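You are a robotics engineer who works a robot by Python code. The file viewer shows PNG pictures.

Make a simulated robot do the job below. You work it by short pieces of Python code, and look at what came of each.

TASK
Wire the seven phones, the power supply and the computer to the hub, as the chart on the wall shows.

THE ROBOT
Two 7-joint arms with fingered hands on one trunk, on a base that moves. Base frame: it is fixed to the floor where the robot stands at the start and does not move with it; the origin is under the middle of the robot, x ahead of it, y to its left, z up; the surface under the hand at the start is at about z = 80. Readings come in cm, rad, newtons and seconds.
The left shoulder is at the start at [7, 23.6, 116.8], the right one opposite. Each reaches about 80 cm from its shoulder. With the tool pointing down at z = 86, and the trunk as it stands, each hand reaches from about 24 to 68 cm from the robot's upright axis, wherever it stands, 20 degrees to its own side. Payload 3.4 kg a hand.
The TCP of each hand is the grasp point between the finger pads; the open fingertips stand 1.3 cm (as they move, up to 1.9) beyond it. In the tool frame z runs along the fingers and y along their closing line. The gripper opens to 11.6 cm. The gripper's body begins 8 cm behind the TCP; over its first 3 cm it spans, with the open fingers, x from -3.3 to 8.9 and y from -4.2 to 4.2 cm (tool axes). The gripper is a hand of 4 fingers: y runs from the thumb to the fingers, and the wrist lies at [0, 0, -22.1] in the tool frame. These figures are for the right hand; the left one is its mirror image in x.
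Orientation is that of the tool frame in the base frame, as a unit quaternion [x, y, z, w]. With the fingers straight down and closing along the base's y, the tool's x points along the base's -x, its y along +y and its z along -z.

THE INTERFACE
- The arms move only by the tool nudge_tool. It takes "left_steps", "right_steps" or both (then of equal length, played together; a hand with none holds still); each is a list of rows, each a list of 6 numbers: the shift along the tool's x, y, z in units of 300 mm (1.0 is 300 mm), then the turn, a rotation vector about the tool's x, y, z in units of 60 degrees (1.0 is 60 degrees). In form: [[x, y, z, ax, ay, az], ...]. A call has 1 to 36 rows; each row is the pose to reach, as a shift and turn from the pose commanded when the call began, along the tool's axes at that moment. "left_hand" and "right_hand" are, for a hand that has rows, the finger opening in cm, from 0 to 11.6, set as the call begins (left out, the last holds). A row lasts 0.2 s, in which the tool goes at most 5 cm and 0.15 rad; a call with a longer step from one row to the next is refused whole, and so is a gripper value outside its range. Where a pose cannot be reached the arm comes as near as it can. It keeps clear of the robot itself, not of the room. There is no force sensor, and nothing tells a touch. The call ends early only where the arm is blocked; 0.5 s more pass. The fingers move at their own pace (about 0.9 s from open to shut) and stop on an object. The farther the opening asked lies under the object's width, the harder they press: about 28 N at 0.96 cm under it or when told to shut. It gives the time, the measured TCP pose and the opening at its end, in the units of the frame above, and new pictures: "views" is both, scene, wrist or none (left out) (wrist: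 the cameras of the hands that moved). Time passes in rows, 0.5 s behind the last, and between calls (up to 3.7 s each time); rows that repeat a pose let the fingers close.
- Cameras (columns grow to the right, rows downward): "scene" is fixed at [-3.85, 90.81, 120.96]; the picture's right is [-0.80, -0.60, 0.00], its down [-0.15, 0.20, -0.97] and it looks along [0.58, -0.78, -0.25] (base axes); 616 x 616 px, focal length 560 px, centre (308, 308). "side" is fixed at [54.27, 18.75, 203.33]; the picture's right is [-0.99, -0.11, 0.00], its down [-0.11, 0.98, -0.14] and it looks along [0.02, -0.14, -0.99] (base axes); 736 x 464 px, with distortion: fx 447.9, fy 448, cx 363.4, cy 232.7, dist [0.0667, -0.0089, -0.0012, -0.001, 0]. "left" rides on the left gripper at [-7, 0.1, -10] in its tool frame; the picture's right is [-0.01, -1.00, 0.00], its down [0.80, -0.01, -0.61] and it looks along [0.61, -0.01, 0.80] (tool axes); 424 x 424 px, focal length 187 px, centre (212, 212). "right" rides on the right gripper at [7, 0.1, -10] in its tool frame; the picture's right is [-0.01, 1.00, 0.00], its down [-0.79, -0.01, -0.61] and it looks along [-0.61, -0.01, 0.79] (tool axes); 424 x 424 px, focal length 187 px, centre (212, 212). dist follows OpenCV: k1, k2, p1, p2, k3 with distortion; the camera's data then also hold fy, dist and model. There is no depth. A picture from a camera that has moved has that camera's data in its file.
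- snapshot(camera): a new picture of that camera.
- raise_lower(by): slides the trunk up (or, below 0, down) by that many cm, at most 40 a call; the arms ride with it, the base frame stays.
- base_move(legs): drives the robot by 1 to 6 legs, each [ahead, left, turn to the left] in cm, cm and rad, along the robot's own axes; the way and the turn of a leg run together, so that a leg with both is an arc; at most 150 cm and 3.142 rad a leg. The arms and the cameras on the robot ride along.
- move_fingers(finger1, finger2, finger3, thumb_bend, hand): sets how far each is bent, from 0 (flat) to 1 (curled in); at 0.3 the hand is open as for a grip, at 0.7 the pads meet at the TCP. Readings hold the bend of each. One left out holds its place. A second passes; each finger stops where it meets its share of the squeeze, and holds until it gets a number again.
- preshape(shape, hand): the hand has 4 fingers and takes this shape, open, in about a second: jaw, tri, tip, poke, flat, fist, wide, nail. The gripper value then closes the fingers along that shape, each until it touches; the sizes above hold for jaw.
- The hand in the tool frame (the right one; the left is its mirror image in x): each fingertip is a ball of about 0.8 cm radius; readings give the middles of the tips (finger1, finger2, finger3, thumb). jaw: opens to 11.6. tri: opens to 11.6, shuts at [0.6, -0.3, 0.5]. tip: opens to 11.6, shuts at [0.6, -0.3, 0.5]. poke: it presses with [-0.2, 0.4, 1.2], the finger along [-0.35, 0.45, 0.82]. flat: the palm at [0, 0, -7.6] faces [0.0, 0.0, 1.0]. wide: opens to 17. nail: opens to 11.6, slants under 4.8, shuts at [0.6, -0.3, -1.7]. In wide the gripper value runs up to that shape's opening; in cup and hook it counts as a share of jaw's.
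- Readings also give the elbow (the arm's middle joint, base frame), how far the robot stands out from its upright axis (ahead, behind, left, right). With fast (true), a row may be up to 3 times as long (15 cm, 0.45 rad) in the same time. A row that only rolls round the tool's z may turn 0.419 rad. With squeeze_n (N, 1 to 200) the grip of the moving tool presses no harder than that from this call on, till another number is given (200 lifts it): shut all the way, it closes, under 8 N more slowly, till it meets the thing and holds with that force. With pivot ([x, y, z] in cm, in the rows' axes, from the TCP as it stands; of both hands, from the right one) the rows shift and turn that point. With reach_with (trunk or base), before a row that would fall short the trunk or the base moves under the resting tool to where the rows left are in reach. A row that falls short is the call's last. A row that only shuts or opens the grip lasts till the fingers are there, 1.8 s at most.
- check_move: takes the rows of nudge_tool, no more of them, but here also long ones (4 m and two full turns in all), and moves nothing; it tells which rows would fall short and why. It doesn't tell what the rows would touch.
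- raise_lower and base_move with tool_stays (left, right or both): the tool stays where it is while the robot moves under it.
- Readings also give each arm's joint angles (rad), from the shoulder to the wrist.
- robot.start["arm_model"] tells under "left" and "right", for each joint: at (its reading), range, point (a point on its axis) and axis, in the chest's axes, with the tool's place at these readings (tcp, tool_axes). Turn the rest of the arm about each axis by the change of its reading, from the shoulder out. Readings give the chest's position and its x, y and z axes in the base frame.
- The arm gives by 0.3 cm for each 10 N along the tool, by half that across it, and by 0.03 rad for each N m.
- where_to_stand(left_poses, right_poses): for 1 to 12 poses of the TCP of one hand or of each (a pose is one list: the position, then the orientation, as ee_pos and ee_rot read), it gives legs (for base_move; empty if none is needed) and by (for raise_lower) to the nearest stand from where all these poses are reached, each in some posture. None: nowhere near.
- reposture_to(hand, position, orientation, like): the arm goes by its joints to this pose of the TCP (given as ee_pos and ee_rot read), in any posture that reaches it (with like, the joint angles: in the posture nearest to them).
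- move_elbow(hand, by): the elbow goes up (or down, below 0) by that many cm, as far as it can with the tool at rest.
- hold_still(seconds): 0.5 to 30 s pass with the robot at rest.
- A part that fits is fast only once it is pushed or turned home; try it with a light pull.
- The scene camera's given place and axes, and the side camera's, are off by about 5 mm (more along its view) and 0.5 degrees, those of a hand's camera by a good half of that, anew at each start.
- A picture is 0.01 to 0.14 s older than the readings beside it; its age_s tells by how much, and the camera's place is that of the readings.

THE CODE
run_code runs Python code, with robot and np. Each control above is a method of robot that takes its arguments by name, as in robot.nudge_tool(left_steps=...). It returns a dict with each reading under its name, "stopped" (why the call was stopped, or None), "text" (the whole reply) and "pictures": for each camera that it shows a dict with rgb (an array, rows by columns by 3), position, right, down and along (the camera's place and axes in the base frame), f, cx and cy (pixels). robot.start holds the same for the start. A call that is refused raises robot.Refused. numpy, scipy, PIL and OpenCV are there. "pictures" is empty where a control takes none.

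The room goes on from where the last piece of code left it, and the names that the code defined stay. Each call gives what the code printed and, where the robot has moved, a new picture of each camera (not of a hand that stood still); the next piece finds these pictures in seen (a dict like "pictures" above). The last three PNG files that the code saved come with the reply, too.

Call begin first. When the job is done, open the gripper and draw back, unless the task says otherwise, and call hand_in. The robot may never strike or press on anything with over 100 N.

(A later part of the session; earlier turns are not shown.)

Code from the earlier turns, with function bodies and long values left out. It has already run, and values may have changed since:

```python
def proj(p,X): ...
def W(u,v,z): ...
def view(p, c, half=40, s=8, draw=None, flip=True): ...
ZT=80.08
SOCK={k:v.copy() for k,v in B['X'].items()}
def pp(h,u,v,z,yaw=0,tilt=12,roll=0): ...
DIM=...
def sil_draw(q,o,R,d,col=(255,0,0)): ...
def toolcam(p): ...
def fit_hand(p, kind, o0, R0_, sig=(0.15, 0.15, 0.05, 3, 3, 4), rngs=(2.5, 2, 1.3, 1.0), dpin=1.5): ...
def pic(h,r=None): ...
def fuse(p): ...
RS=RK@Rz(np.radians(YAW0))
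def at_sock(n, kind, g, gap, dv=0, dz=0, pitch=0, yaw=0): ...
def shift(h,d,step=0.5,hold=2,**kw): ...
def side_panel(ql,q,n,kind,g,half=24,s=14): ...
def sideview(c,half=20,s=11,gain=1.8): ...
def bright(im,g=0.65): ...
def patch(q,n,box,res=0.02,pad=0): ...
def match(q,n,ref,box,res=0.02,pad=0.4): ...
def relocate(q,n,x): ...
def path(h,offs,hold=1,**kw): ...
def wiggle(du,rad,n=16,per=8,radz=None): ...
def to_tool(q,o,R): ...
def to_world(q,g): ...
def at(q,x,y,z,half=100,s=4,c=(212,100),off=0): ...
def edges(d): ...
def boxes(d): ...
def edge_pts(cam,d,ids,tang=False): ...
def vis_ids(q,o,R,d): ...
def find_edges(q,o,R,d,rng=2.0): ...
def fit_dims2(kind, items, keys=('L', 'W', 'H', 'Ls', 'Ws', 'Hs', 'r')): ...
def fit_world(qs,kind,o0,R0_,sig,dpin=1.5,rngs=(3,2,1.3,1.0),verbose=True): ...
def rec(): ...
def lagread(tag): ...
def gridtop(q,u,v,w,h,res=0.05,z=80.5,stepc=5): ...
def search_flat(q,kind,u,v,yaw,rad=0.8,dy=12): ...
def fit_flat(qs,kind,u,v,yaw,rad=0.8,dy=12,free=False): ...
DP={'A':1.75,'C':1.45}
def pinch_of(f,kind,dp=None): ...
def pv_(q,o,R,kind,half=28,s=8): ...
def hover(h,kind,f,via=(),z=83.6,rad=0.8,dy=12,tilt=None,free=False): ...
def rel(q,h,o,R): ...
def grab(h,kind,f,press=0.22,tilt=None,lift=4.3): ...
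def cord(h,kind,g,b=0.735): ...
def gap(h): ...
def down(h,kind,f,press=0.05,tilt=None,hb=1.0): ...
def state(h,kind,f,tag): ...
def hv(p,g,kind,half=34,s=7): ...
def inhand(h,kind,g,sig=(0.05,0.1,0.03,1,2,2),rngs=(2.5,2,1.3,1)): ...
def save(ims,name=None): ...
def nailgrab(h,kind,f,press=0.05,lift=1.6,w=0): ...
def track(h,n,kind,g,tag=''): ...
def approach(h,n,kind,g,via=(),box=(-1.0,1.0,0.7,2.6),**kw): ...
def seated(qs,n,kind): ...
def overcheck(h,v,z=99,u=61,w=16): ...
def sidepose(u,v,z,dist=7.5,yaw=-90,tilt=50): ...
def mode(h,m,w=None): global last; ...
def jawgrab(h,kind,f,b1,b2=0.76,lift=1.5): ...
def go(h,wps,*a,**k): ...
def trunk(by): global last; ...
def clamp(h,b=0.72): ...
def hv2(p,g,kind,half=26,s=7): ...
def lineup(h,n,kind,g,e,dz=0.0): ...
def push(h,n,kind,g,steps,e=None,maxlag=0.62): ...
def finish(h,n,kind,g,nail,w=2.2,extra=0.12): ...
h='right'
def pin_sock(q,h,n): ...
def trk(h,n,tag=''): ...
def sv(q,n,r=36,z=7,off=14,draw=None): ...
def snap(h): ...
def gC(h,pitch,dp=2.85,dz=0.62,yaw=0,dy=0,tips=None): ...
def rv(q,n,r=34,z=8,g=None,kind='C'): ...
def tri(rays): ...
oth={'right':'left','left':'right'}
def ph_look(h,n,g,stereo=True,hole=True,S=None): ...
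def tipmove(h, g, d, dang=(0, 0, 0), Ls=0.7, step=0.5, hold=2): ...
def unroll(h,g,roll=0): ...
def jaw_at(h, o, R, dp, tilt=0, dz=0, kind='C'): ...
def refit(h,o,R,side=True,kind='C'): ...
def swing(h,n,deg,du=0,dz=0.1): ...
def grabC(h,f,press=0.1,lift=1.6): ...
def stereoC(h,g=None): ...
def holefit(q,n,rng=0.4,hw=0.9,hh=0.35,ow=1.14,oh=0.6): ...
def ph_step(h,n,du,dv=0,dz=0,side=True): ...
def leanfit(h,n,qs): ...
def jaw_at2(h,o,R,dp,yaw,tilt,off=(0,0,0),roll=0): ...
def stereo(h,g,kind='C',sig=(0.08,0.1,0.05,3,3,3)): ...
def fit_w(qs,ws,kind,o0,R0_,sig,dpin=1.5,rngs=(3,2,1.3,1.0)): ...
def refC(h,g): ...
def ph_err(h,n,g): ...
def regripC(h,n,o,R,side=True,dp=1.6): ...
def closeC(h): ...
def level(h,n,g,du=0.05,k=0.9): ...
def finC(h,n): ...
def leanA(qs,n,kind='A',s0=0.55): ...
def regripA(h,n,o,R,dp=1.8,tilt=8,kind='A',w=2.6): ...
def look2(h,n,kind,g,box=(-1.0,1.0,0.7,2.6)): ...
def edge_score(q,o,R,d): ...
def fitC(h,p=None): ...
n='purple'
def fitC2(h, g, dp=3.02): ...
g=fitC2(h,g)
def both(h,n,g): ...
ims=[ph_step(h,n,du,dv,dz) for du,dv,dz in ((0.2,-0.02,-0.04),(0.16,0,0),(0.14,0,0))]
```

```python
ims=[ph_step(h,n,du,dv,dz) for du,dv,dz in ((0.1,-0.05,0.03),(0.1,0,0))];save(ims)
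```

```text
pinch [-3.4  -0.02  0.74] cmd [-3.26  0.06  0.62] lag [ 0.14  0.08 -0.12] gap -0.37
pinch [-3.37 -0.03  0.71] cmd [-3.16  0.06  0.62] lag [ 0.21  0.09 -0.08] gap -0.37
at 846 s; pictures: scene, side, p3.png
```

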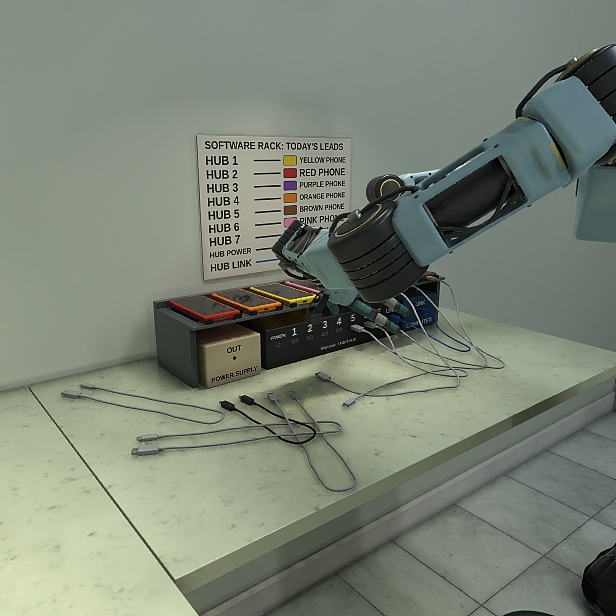

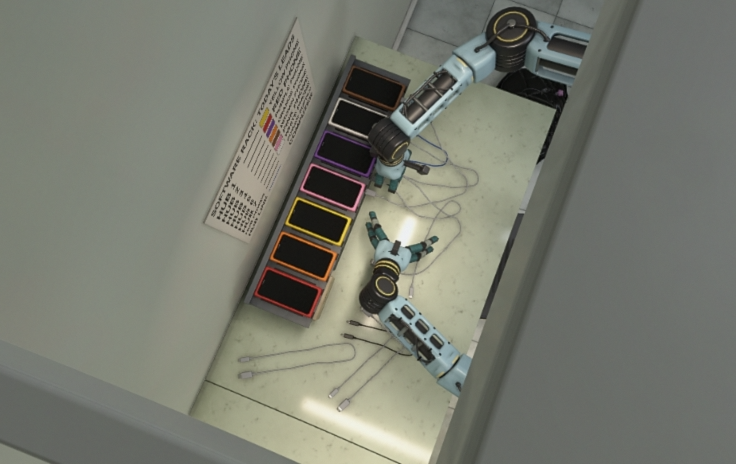

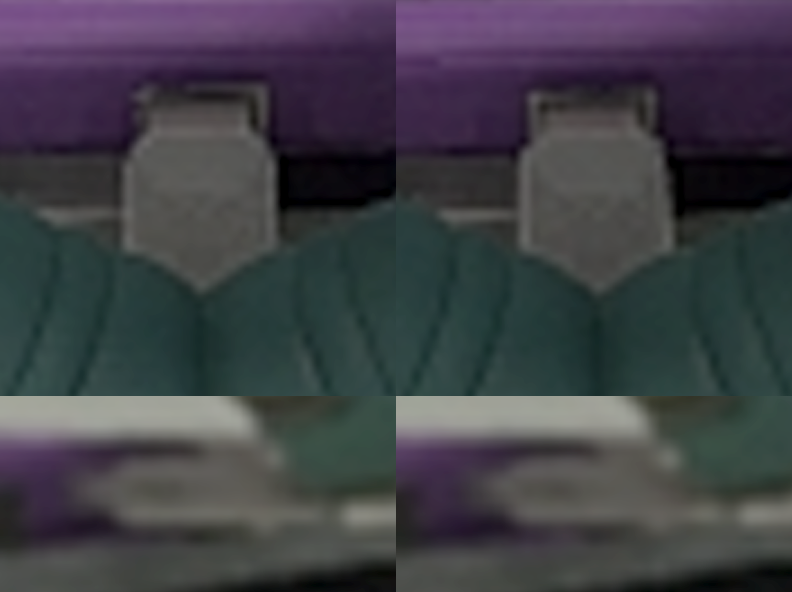

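```python
def letgo(h,n,du=-0.12):
    swing(h,n,-7,du)
    shift(h,[0,0,0],w=2.4,hold=6)
    shift(h,[-0.3,0,1.5],step=0.8)
    q=fuse(pic(h));q2=fuse(snap(oth[h]))
    return leanfit(h,n,[q,q2])
o,R,ims=letgo(h,n);save(ims)
```

```text
(35, -15, 0, 0.55, 0)
fit: shift [-0.013 -0.    -0.138] roll,pitch,yaw [-0.6  6.1 -1.6] n [63, 57] med px 0.28
tip [ 0.19 -0.05  0.06] roll,pitch,yaw [  0.3  28.8 -16.8]
at 851 s; pictures: scene, right, side, p4.png
```

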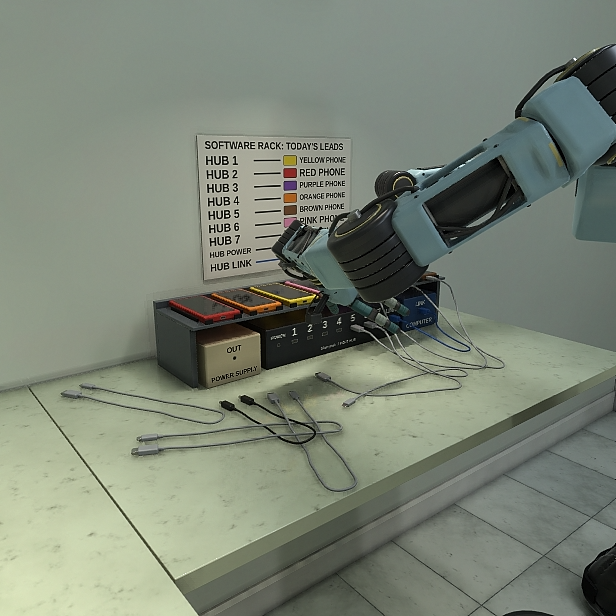

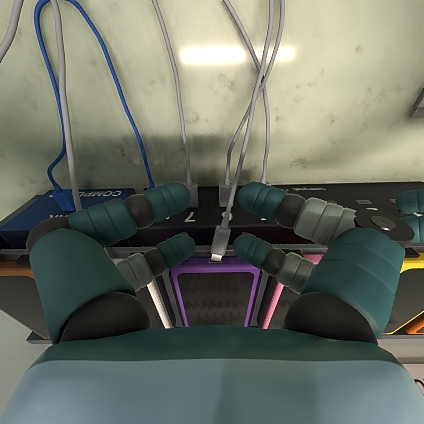

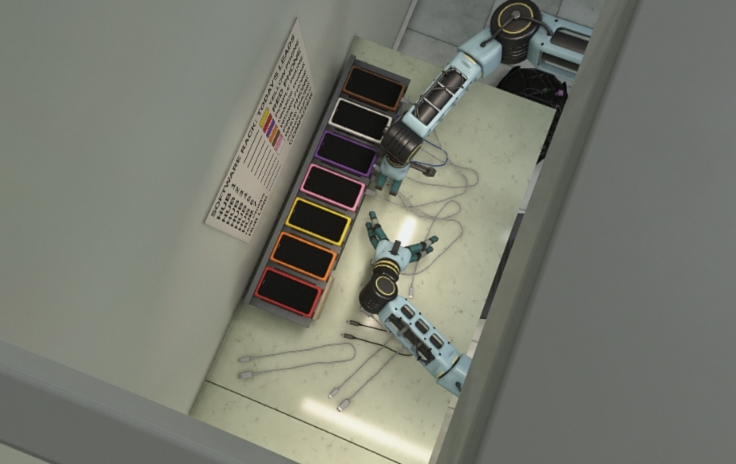

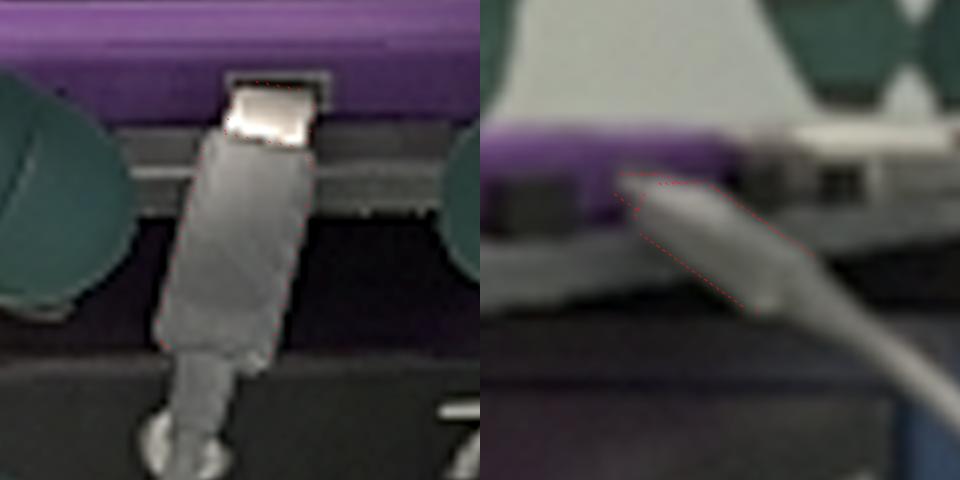

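```python
g,e,ims=regripC(h,n,o,R);save(ims)
```

```text
in hand: shift [0.017 0.096 0.009] roll,pitch,yaw [-0.3  0.3 -1. ] n 55 med px 0.27
 pinch in plug [-1.33 -0.23  0.7 ]
in hand: shift [ 0.011 -0.074  0.009] roll,pitch,yaw [-0.5  0.2  0.9] n 54 med px 0.22
 pinch in plug [-1.65  0.02  0.04]
at 859 s; pictures: scene, right, side, p5.png
```

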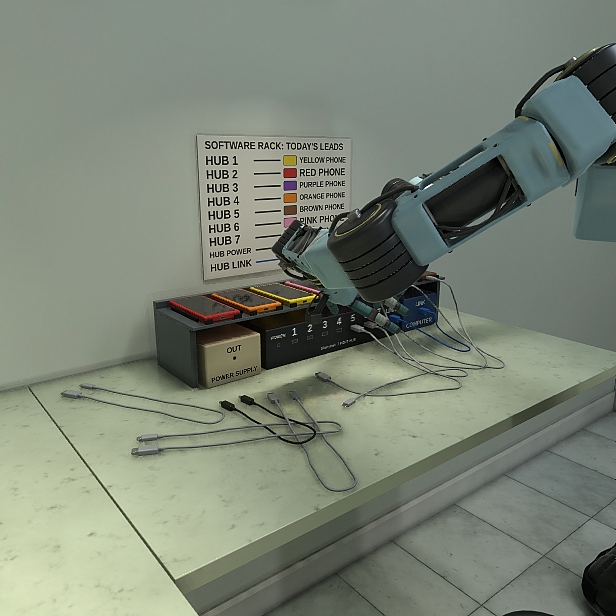

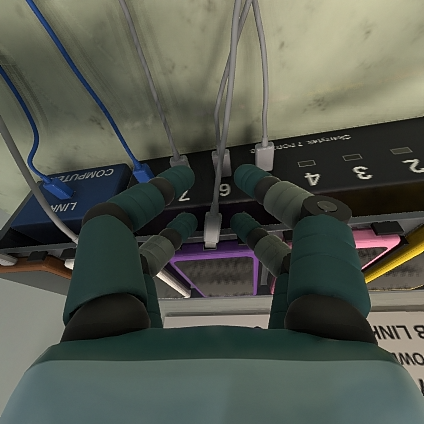

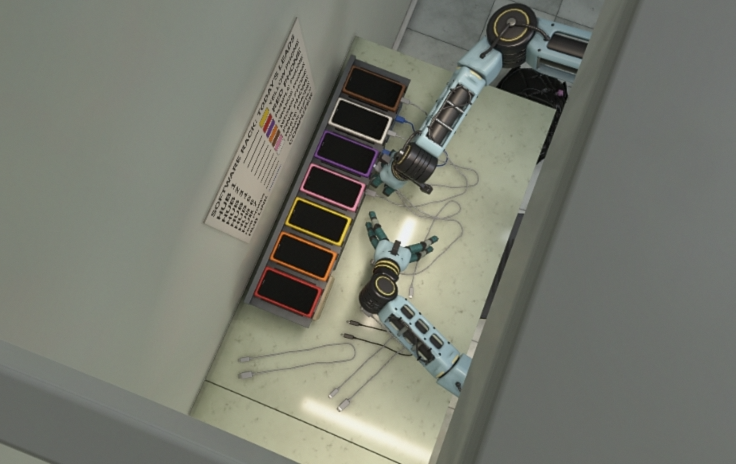

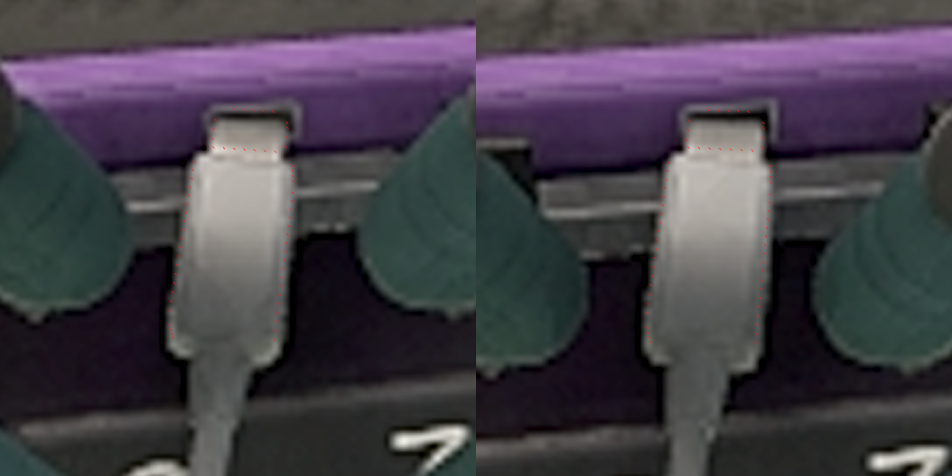

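```python
shift(h,[0,0,-0.06],hold=0)
shift(h,[0,0,0],w=0,squeeze_n=6,hold=7);shift(h,[0,0,0],w=0,squeeze_n=12,hold=3)
p=pic(h);print(p['tips'].round(2));ims=[hv(p,g,'C')]
shift(h,[-1.0,0,0.2],step=0.4)
DP['C']=1.6
g,im=inhand(h,'C',g,sig=(0.05,0.15,0.02,2,2,5),rngs=(2.5,2,1.3,1));ims.append(im)
go(h,[at_sock(n,'C',g,2.0,dz=0.12)],step=0.6,astep=0.06)
g,im=stereo(h,g,sig=(0.06,0.08,0.04,1,2,2));save(ims);save(im)
```

```text
[[ 1.97  0.49  0.35]
 [-1.9   1.04  0.52]
 [-1.93 -1.23  0.6 ]
 [ 1.9  -0.53  0.44]]
in hand: shift [0.017 0.017 0.005] roll,pitch,yaw [-2.3  0.3  0.5] n 34 med px 0.2
  pinch in plug [-1.59 -0.03 -0.01] gaps 0.74 -0.58 pitch in hand -11.2
right pinch [53.297  0.789 93.049] err [-0.105  0.091  0.058] deg [ 0.2   0.05 -0.  ]
in hand: shift [-0.031 -0.011  0.002] roll,pitch,yaw [-1.6 -1.7  0.8] n 35 med px 0.37
fit: shift [-0.044 -0.009  0.011] roll,pitch,yaw [ 0.3 -0.8  0.1] n [34, 30] med px 0.31
  pinch in plug [-1.52 -0.01 -0.03] gaps 0.74 -0.58 roll,pitch,yaw [-1.1  2.4  0.9]
at 866 s; pictures: scene, right, side, p6.png, p0.png
```

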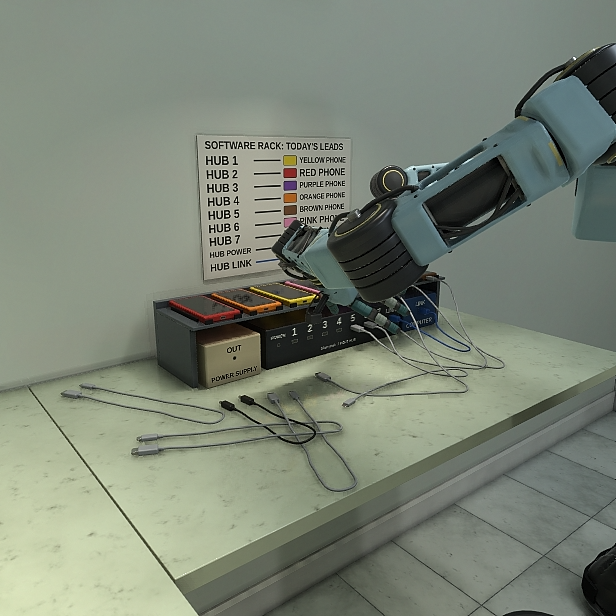

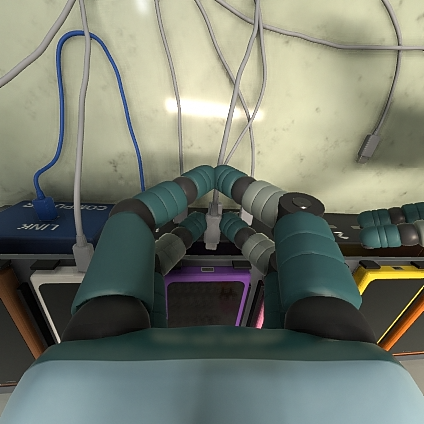

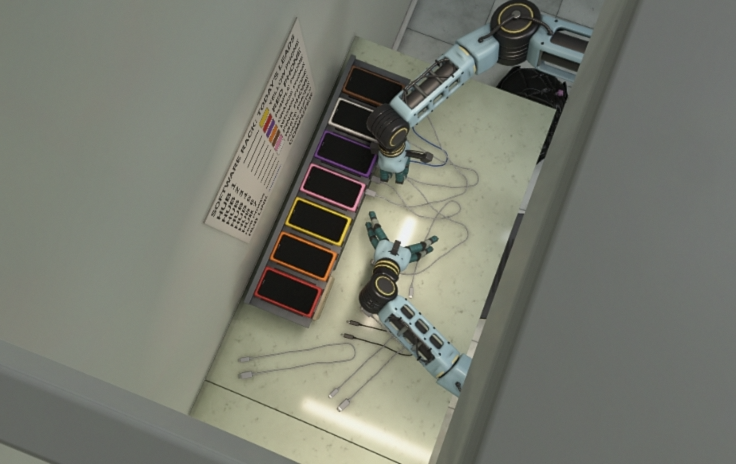

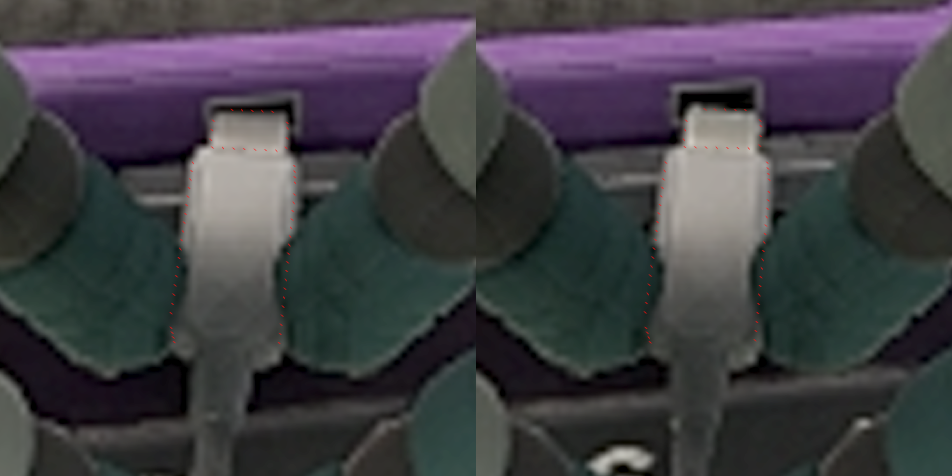

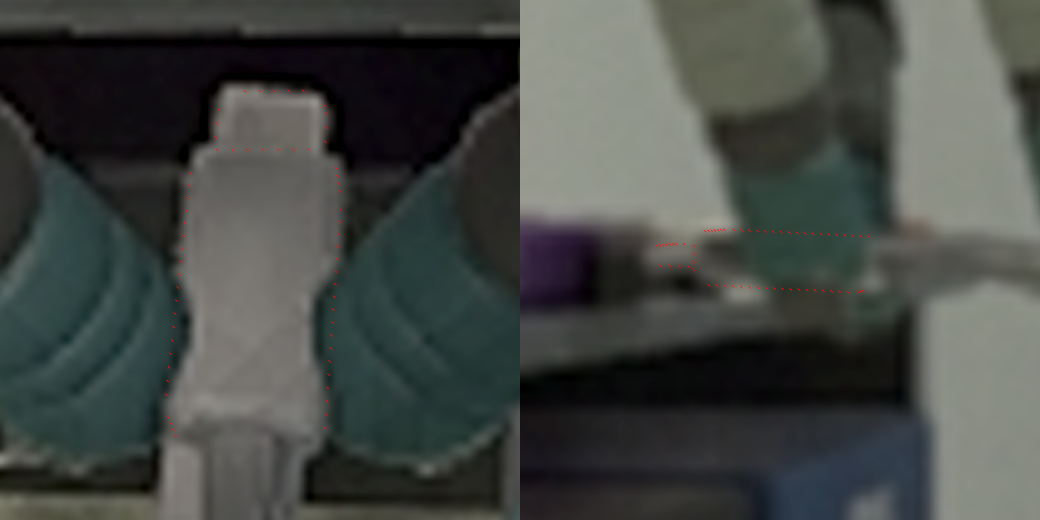

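```python
go(h,[at_sock(n,'C',g,0.8,dv=0.1,dz=0.13,pitch=-1)],step=0.5,astep=0.05)
e=ph_err(h,n,g)
ims=[ph_step(h,n,0,0,0),ph_step(h,n,-0.42-e[0],-e[1],0)];save(ims)
```

```text
right pinch [54.633  0.74  92.931] err [-0.05  -0.075 -0.02 ] deg [-0.31 -0.15  0.46]
 tip vs hole (mono, fixed g) [-0.8   0.07 -0.06] score 0.73 hole [0.02 0.15]
pinch [-3.03  0.1   0.17] cmd [-3.04  0.12  0.2 ] lag [-0.01  0.02  0.04] gap 0.74
pinch [-2.59 -0.01  0.17] cmd [-2.66  0.04  0.2 ] lag [-0.07  0.06  0.04] gap 0.74
at 869 s; pictures: scene, right, side, p1.png
```

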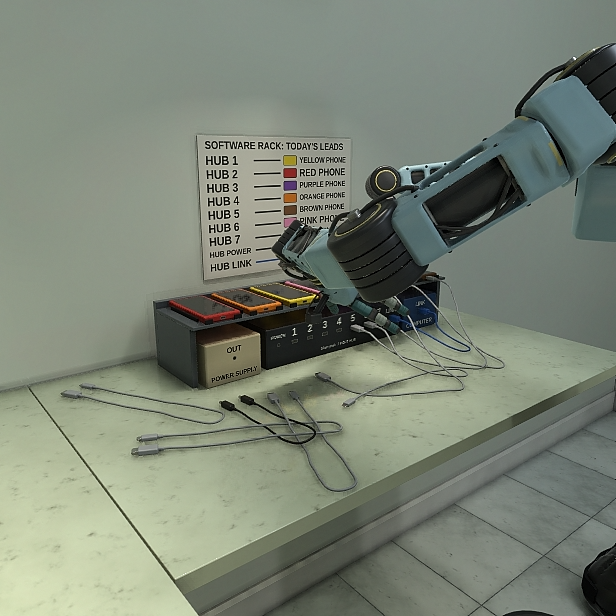

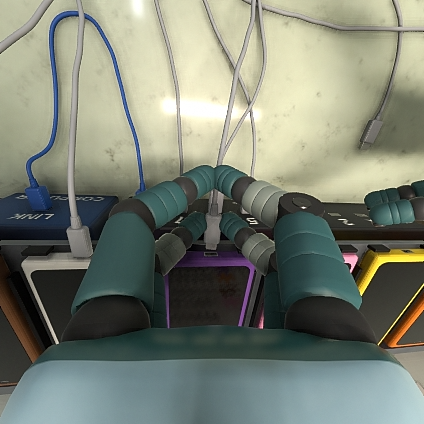

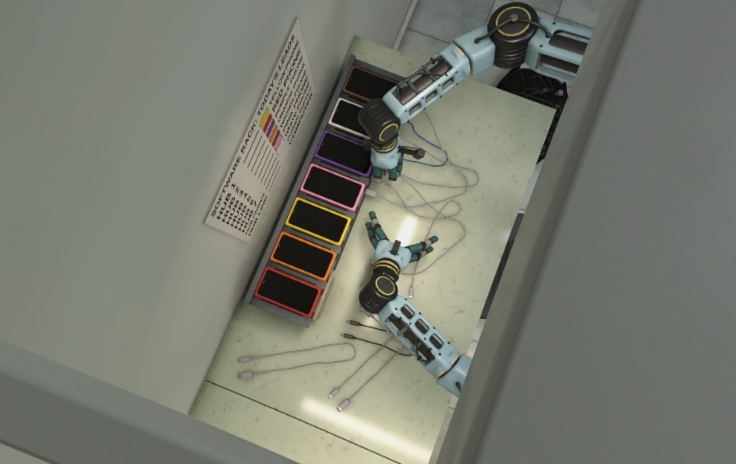

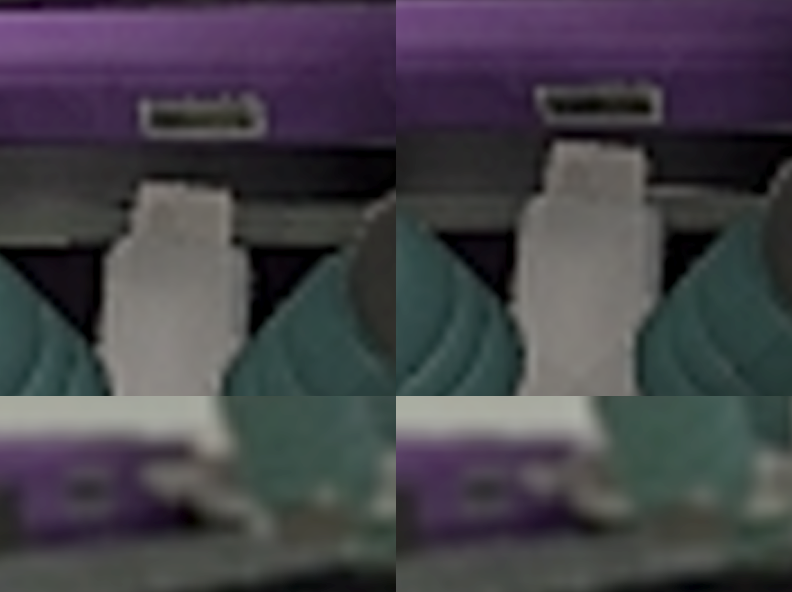

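```python
ims=[ph_step(h,n,du,dv,dz) for du,dv,dz in ((0.3,0,-0.08),(0.2,0,0),(0.18,0,0))];save(ims)
```

```text
pinch [-2.38  0.04  0.07] cmd [-2.36  0.04  0.12] lag [0.03 0.01 0.06] gap 0.74
pinch [-2.07 -0.02  0.14] cmd [-2.16  0.04  0.12] lag [-0.09  0.07 -0.02] gap 0.74
pinch [-1.96 -0.01  0.1 ] cmd [-1.98  0.04  0.12] lag [-0.02  0.05  0.02] gap 0.74
at 871 s; pictures: scene, right, side, p2.png
```

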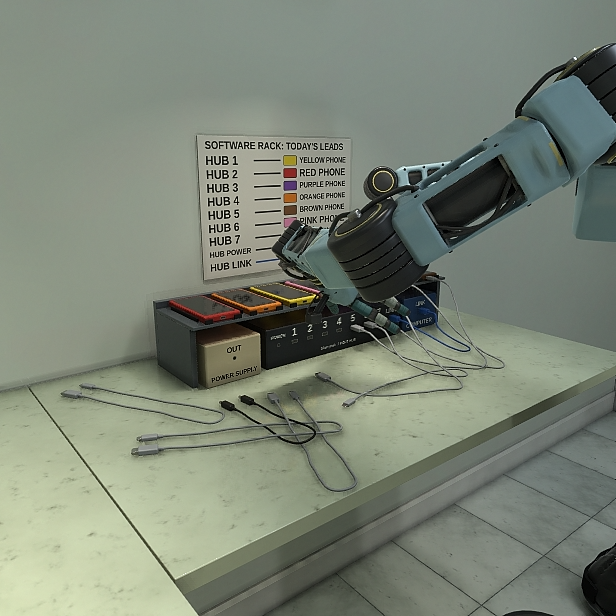

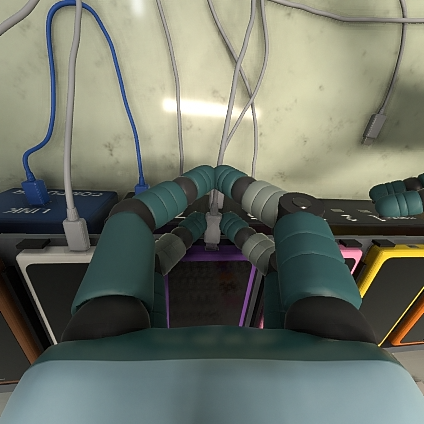

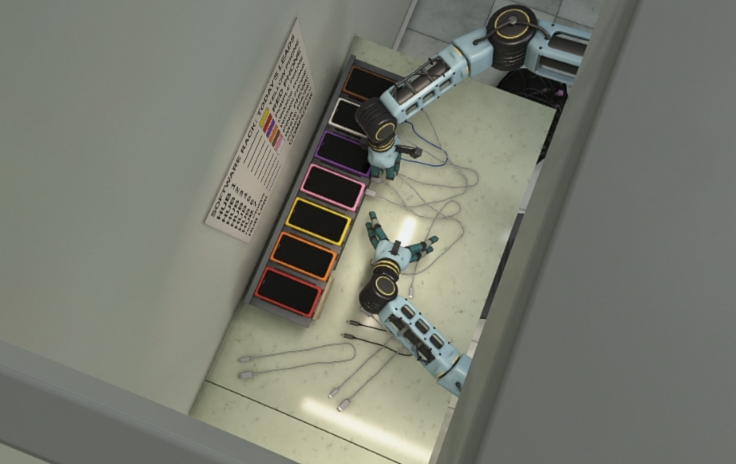

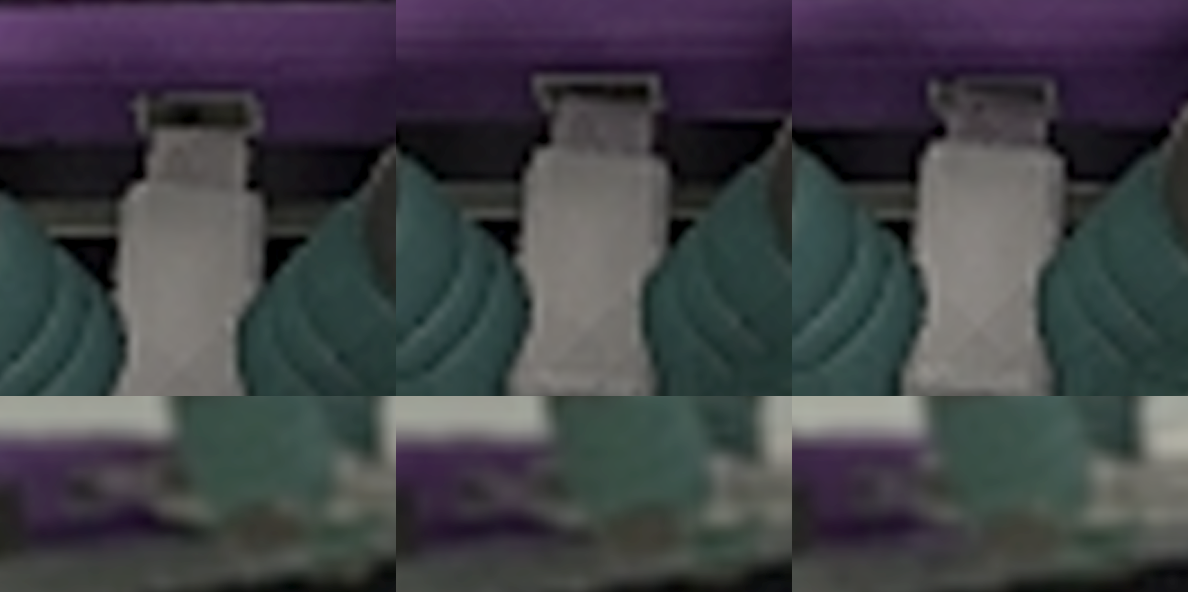

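```python
ims=[ph_step(h,n,0.18,0,0,False)]
shift(h,[0,0,0],w=0,squeeze_n=200,hold=4)
ims+=[ph_step(h,n,du,0,0,False) for du in (0.15,0.17,0.15)];save(ims)
```

```text
pinch [-1.79 -0.02  0.04] cmd [-1.8   0.04  0.12] lag [-0.01  0.06  0.08] gap 0.71
pinch [-1.88  0.03  0.05] cmd [-1.65  0.04  0.12] lag [0.23 0.02 0.07] gap 0.4
pinch [-1.68  0.04  0.11] cmd [-1.48  0.04  0.12] lag [0.2  0.01 0.01] gap 0.4
pinch [-1.64  0.02  0.12] cmd [-1.33  0.04  0.12] lag [ 0.31  0.02 -0.  ] gap 0.4
at 874 s; pictures: scene, side, p3.png
```

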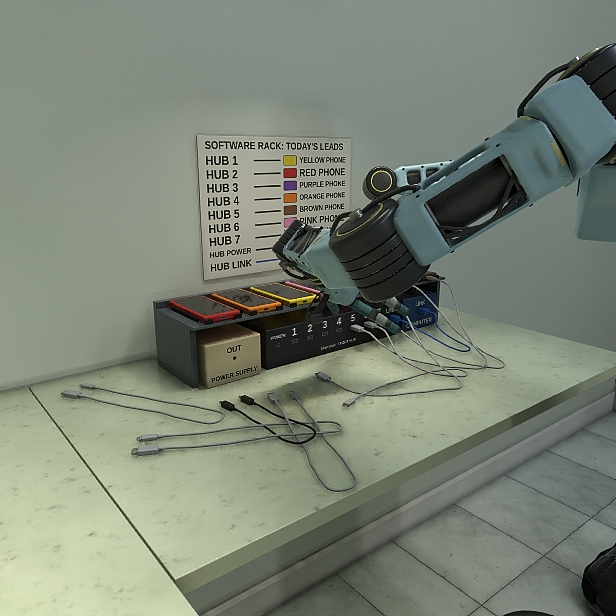

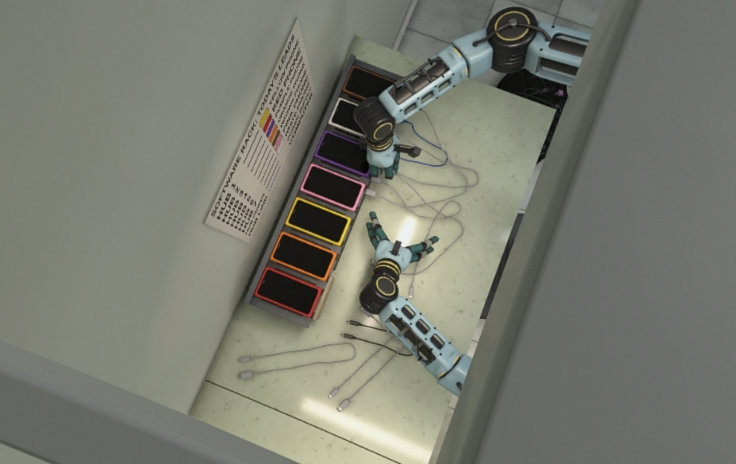

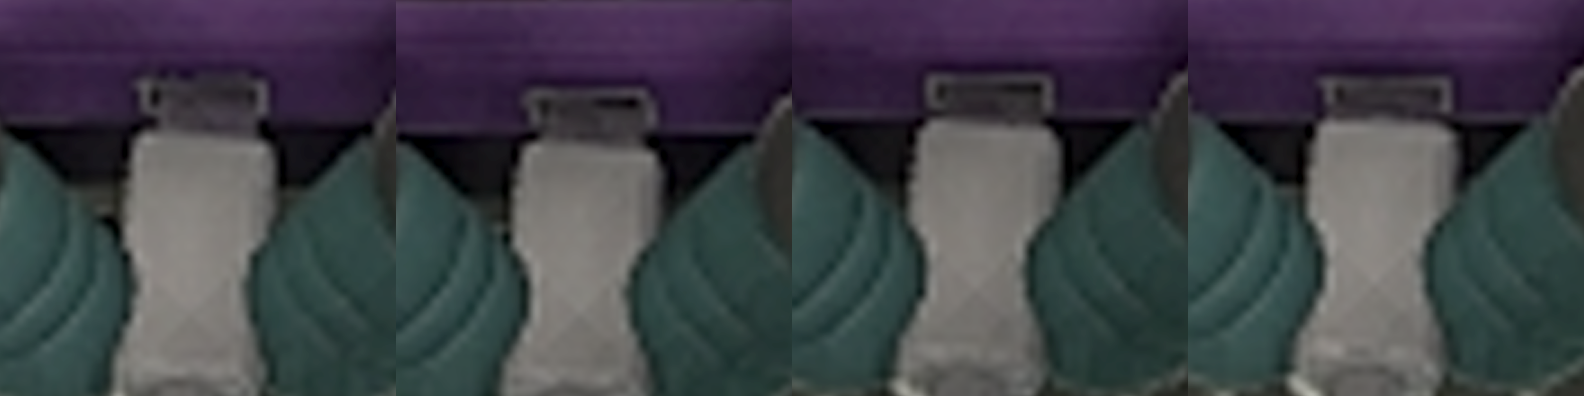

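```python
ims=[ph_step(h,n,du,dv,0,False) for du,dv in ((0.15,-0.05),(0.14,0),(0.13,0),(0.12,0))];save(ims)
```

```text
pinch [-1.67 -0.07  0.11] cmd [-1.18 -0.01  0.12] lag [0.49 0.06 0.  ] gap 0.4
pinch [-1.63 -0.1   0.12] cmd [-1.04 -0.01  0.12] lag [ 0.59  0.09 -0.  ] gap 0.4
pinch [-1.51  0.01  0.14] cmd [-0.91 -0.01  0.12] lag [ 0.59 -0.03 -0.03] gap 0.4
pinch [-0.9  -0.04  0.03] cmd [-0.79 -0.01  0.12] lag [0.12 0.02 0.1 ] gap 0.11
at 877 s; pictures: scene, right, side, p4.png
```

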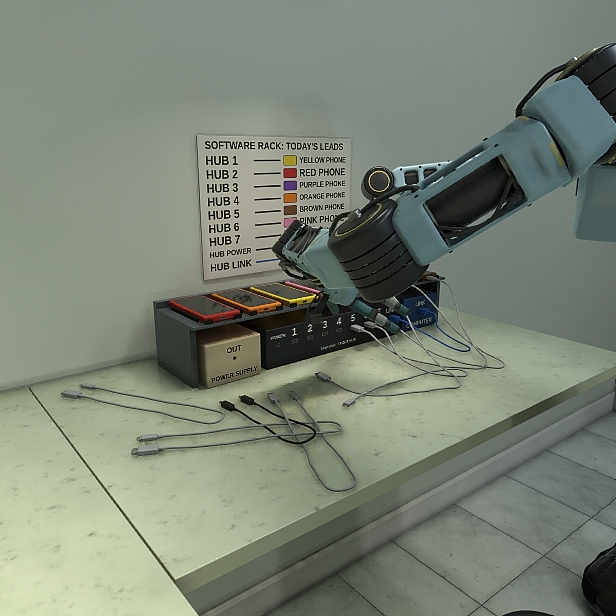

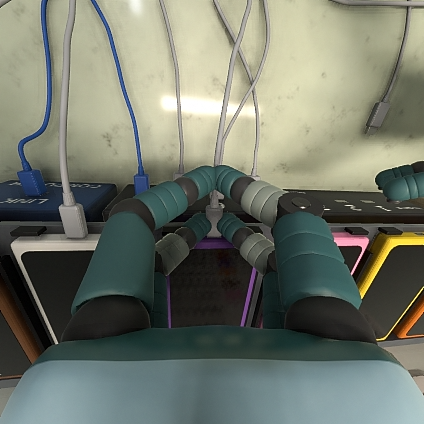

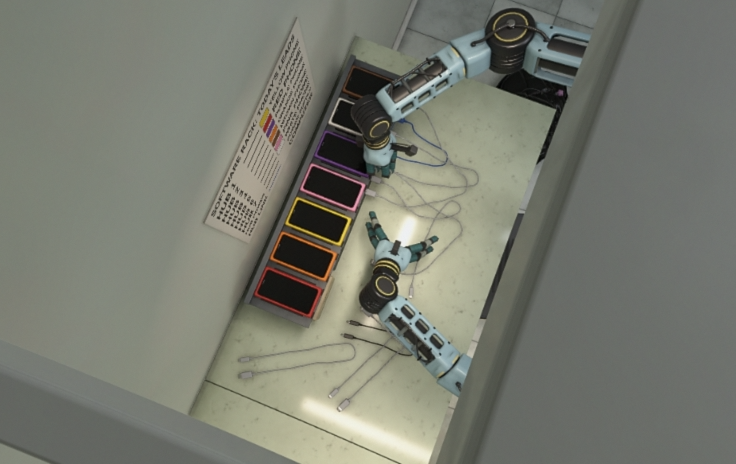

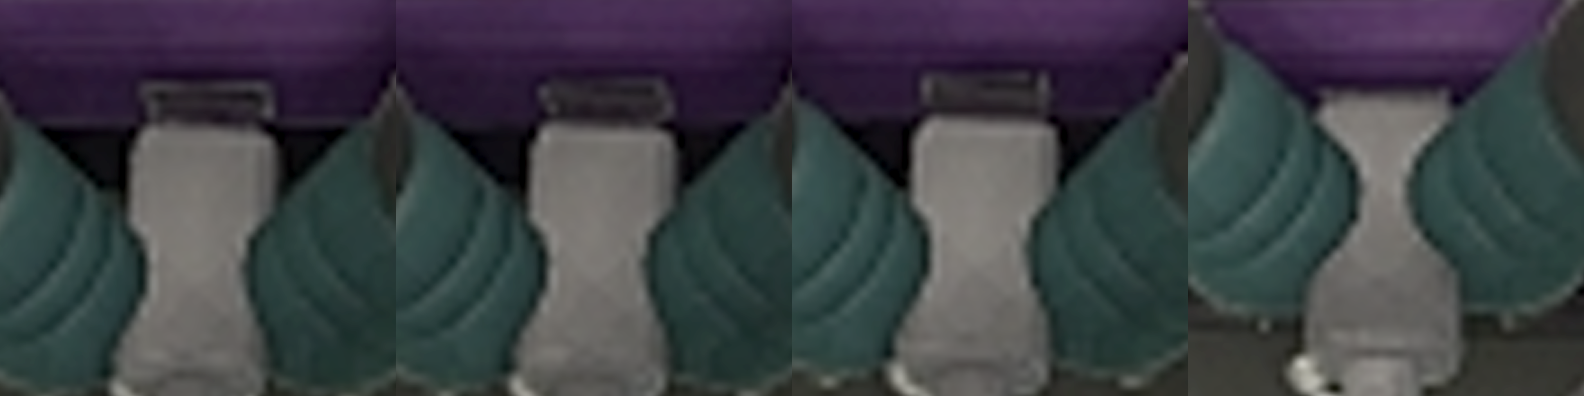

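```python
shift(h,[-0.1,0,0],w=2.6,hold=6)
ims=[ph_step(h,n,-0.8,0,0.0,True)]
path(h,[(-0.1,0,0.8),(-0.3,0,1.7),(-0.5,0,2.5)])
ims.append(ph_step(h,n,0,0,0,True));save(ims)
```

```text
pinch [-1.54 -0.01  0.19] cmd [-1.69 -0.01  0.12] lag [-0.15 -0.   -0.06] gap 2.67
pinch [-2.05 -0.06  2.64] cmd [-2.19 -0.01  2.62] lag [-0.14  0.05 -0.02] gap 2.57
at 882 s; pictures: scene, right, side, p5.png
```

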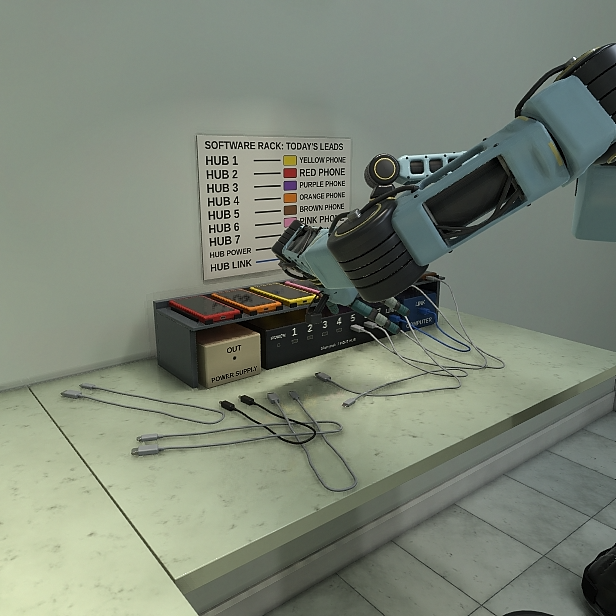

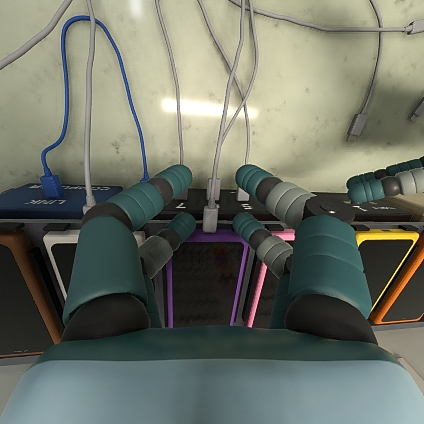

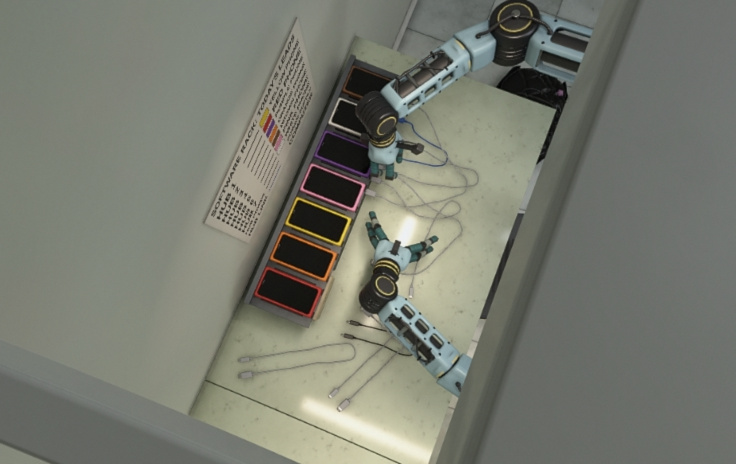

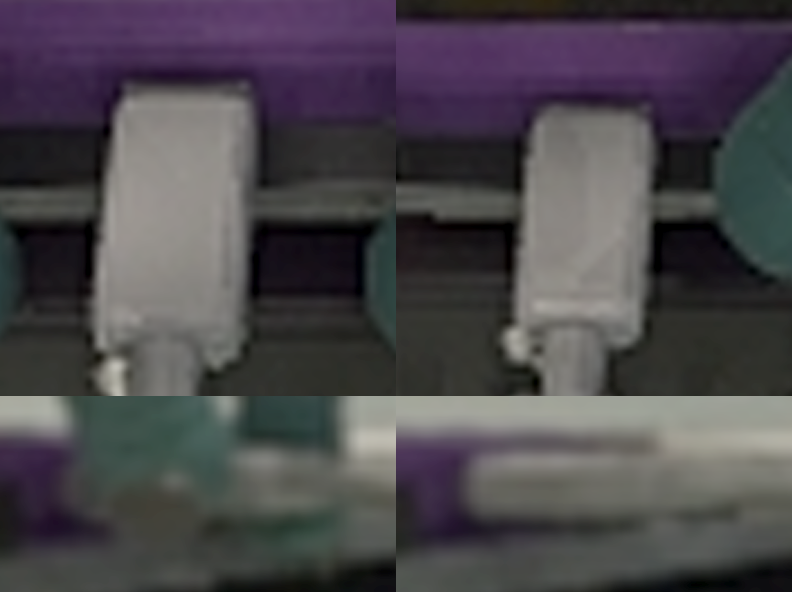

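```python
R=RS.copy();o=W(*SOCK[n])+RS@np.array([0.05,0.03,0.13])
go(h,[jaw_at2(h,o,R,1.7,0,3,(-0.2,0,2.3)),jaw_at2(h,o,R,1.7,0,3,(0,0,0.0))],step=0.6,astep=0.06,quiet=True)
ims=[ph_step(h,n,0,0,0,False)]
closeC(h)
ims+=[ph_step(h,n,du,0,0,False) for du in (0.25,0.22,-0.75)];save(ims)
```

```text
pinch [-1.45 -0.01  0.19] cmd [-1.6   0.03  0.15] lag [-0.15  0.04 -0.04] gap 2.57
 gaps 0.56 -0.71
pinch [-1.42 -0.03  0.2 ] cmd [-1.35  0.03  0.15] lag [ 0.08  0.06 -0.05] gap 0.56
pinch [-1.41 -0.04  0.16] cmd [-1.13  0.03  0.15] lag [ 0.28  0.07 -0.01] gap 0.47
pinch [-1.62 -0.03  0.23] cmd [-1.88  0.03  0.15] lag [-0.25  0.06 -0.08] gap 0.47
at 891 s; pictures: scene, right, side, p6.png
```

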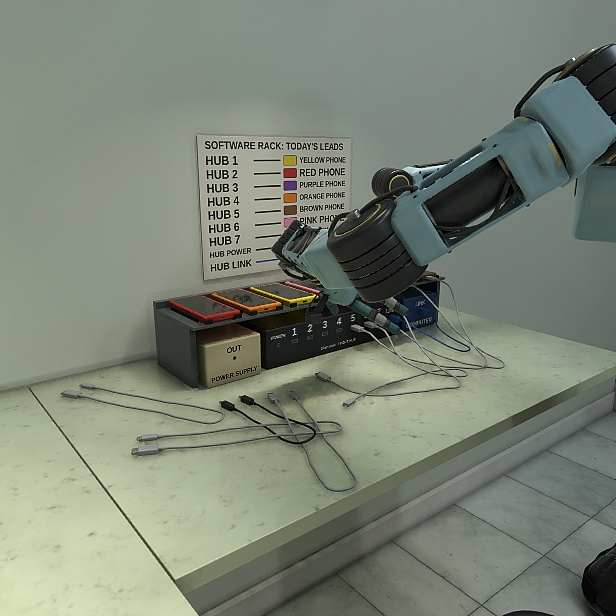

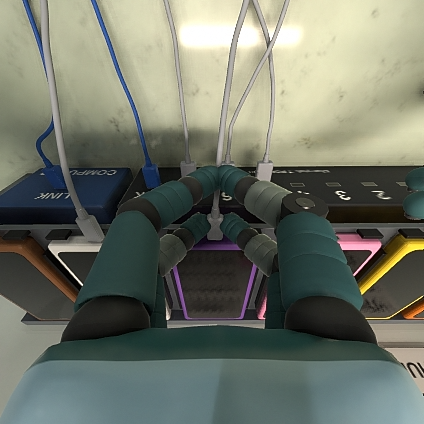

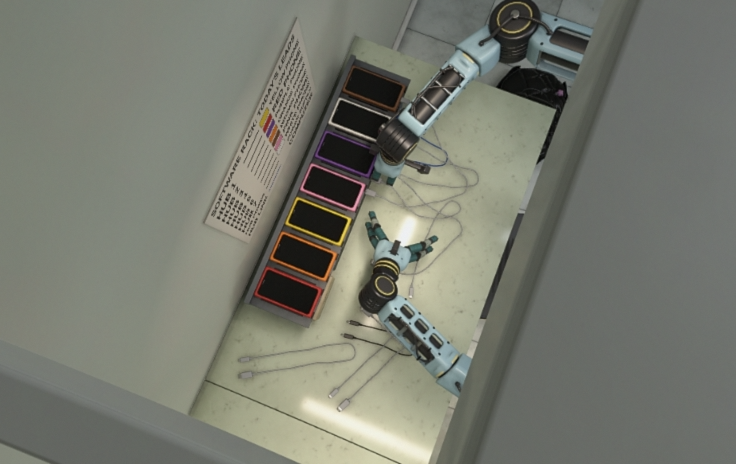

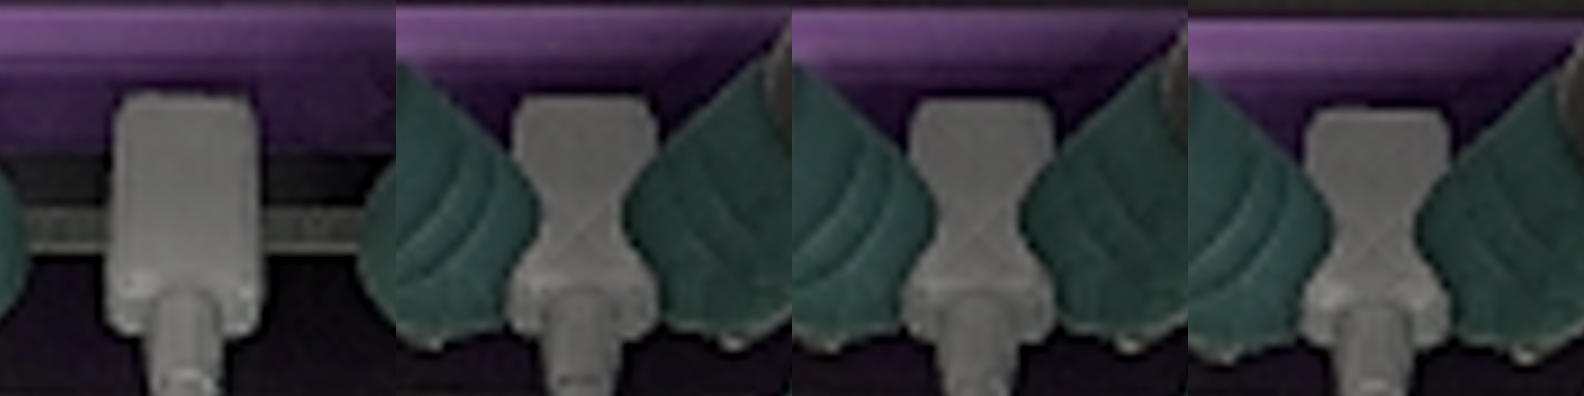

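```python
shift(h,[0.25,0,0],hold=0);shift(h,[0,0,0],w=2.8,hold=5)
path(h,[(-0.1,0,0.8),(-0.3,0,1.7),(-0.5,0,2.8)])
go('left',[pp('left',44,32,102,-70,30),pp('left',42,52,106,0,0)],step=2.5,astep=0.12)
go(h,[pp(h,52,6,98,0,0),pp(h,48,21,92,10,0)],step=2.5);mode(h,'nail',2.6)
q=fuse(pic(h));save([gridtop(q,44,22,26,22,0.035,ZT+0.4,2)])
```

```text
left pinch [ 41.881  52.118 106.087] err [-0.121  0.111  0.08 ] deg [ 0.14 -0.21  0.2 ]
right pinch [47.926 20.94  92.104] err [-0.076 -0.056  0.1  ] deg [ 0.03 -0.11 -0.13]
at 908 s; pictures: scene, right, left, side, p0.png
```

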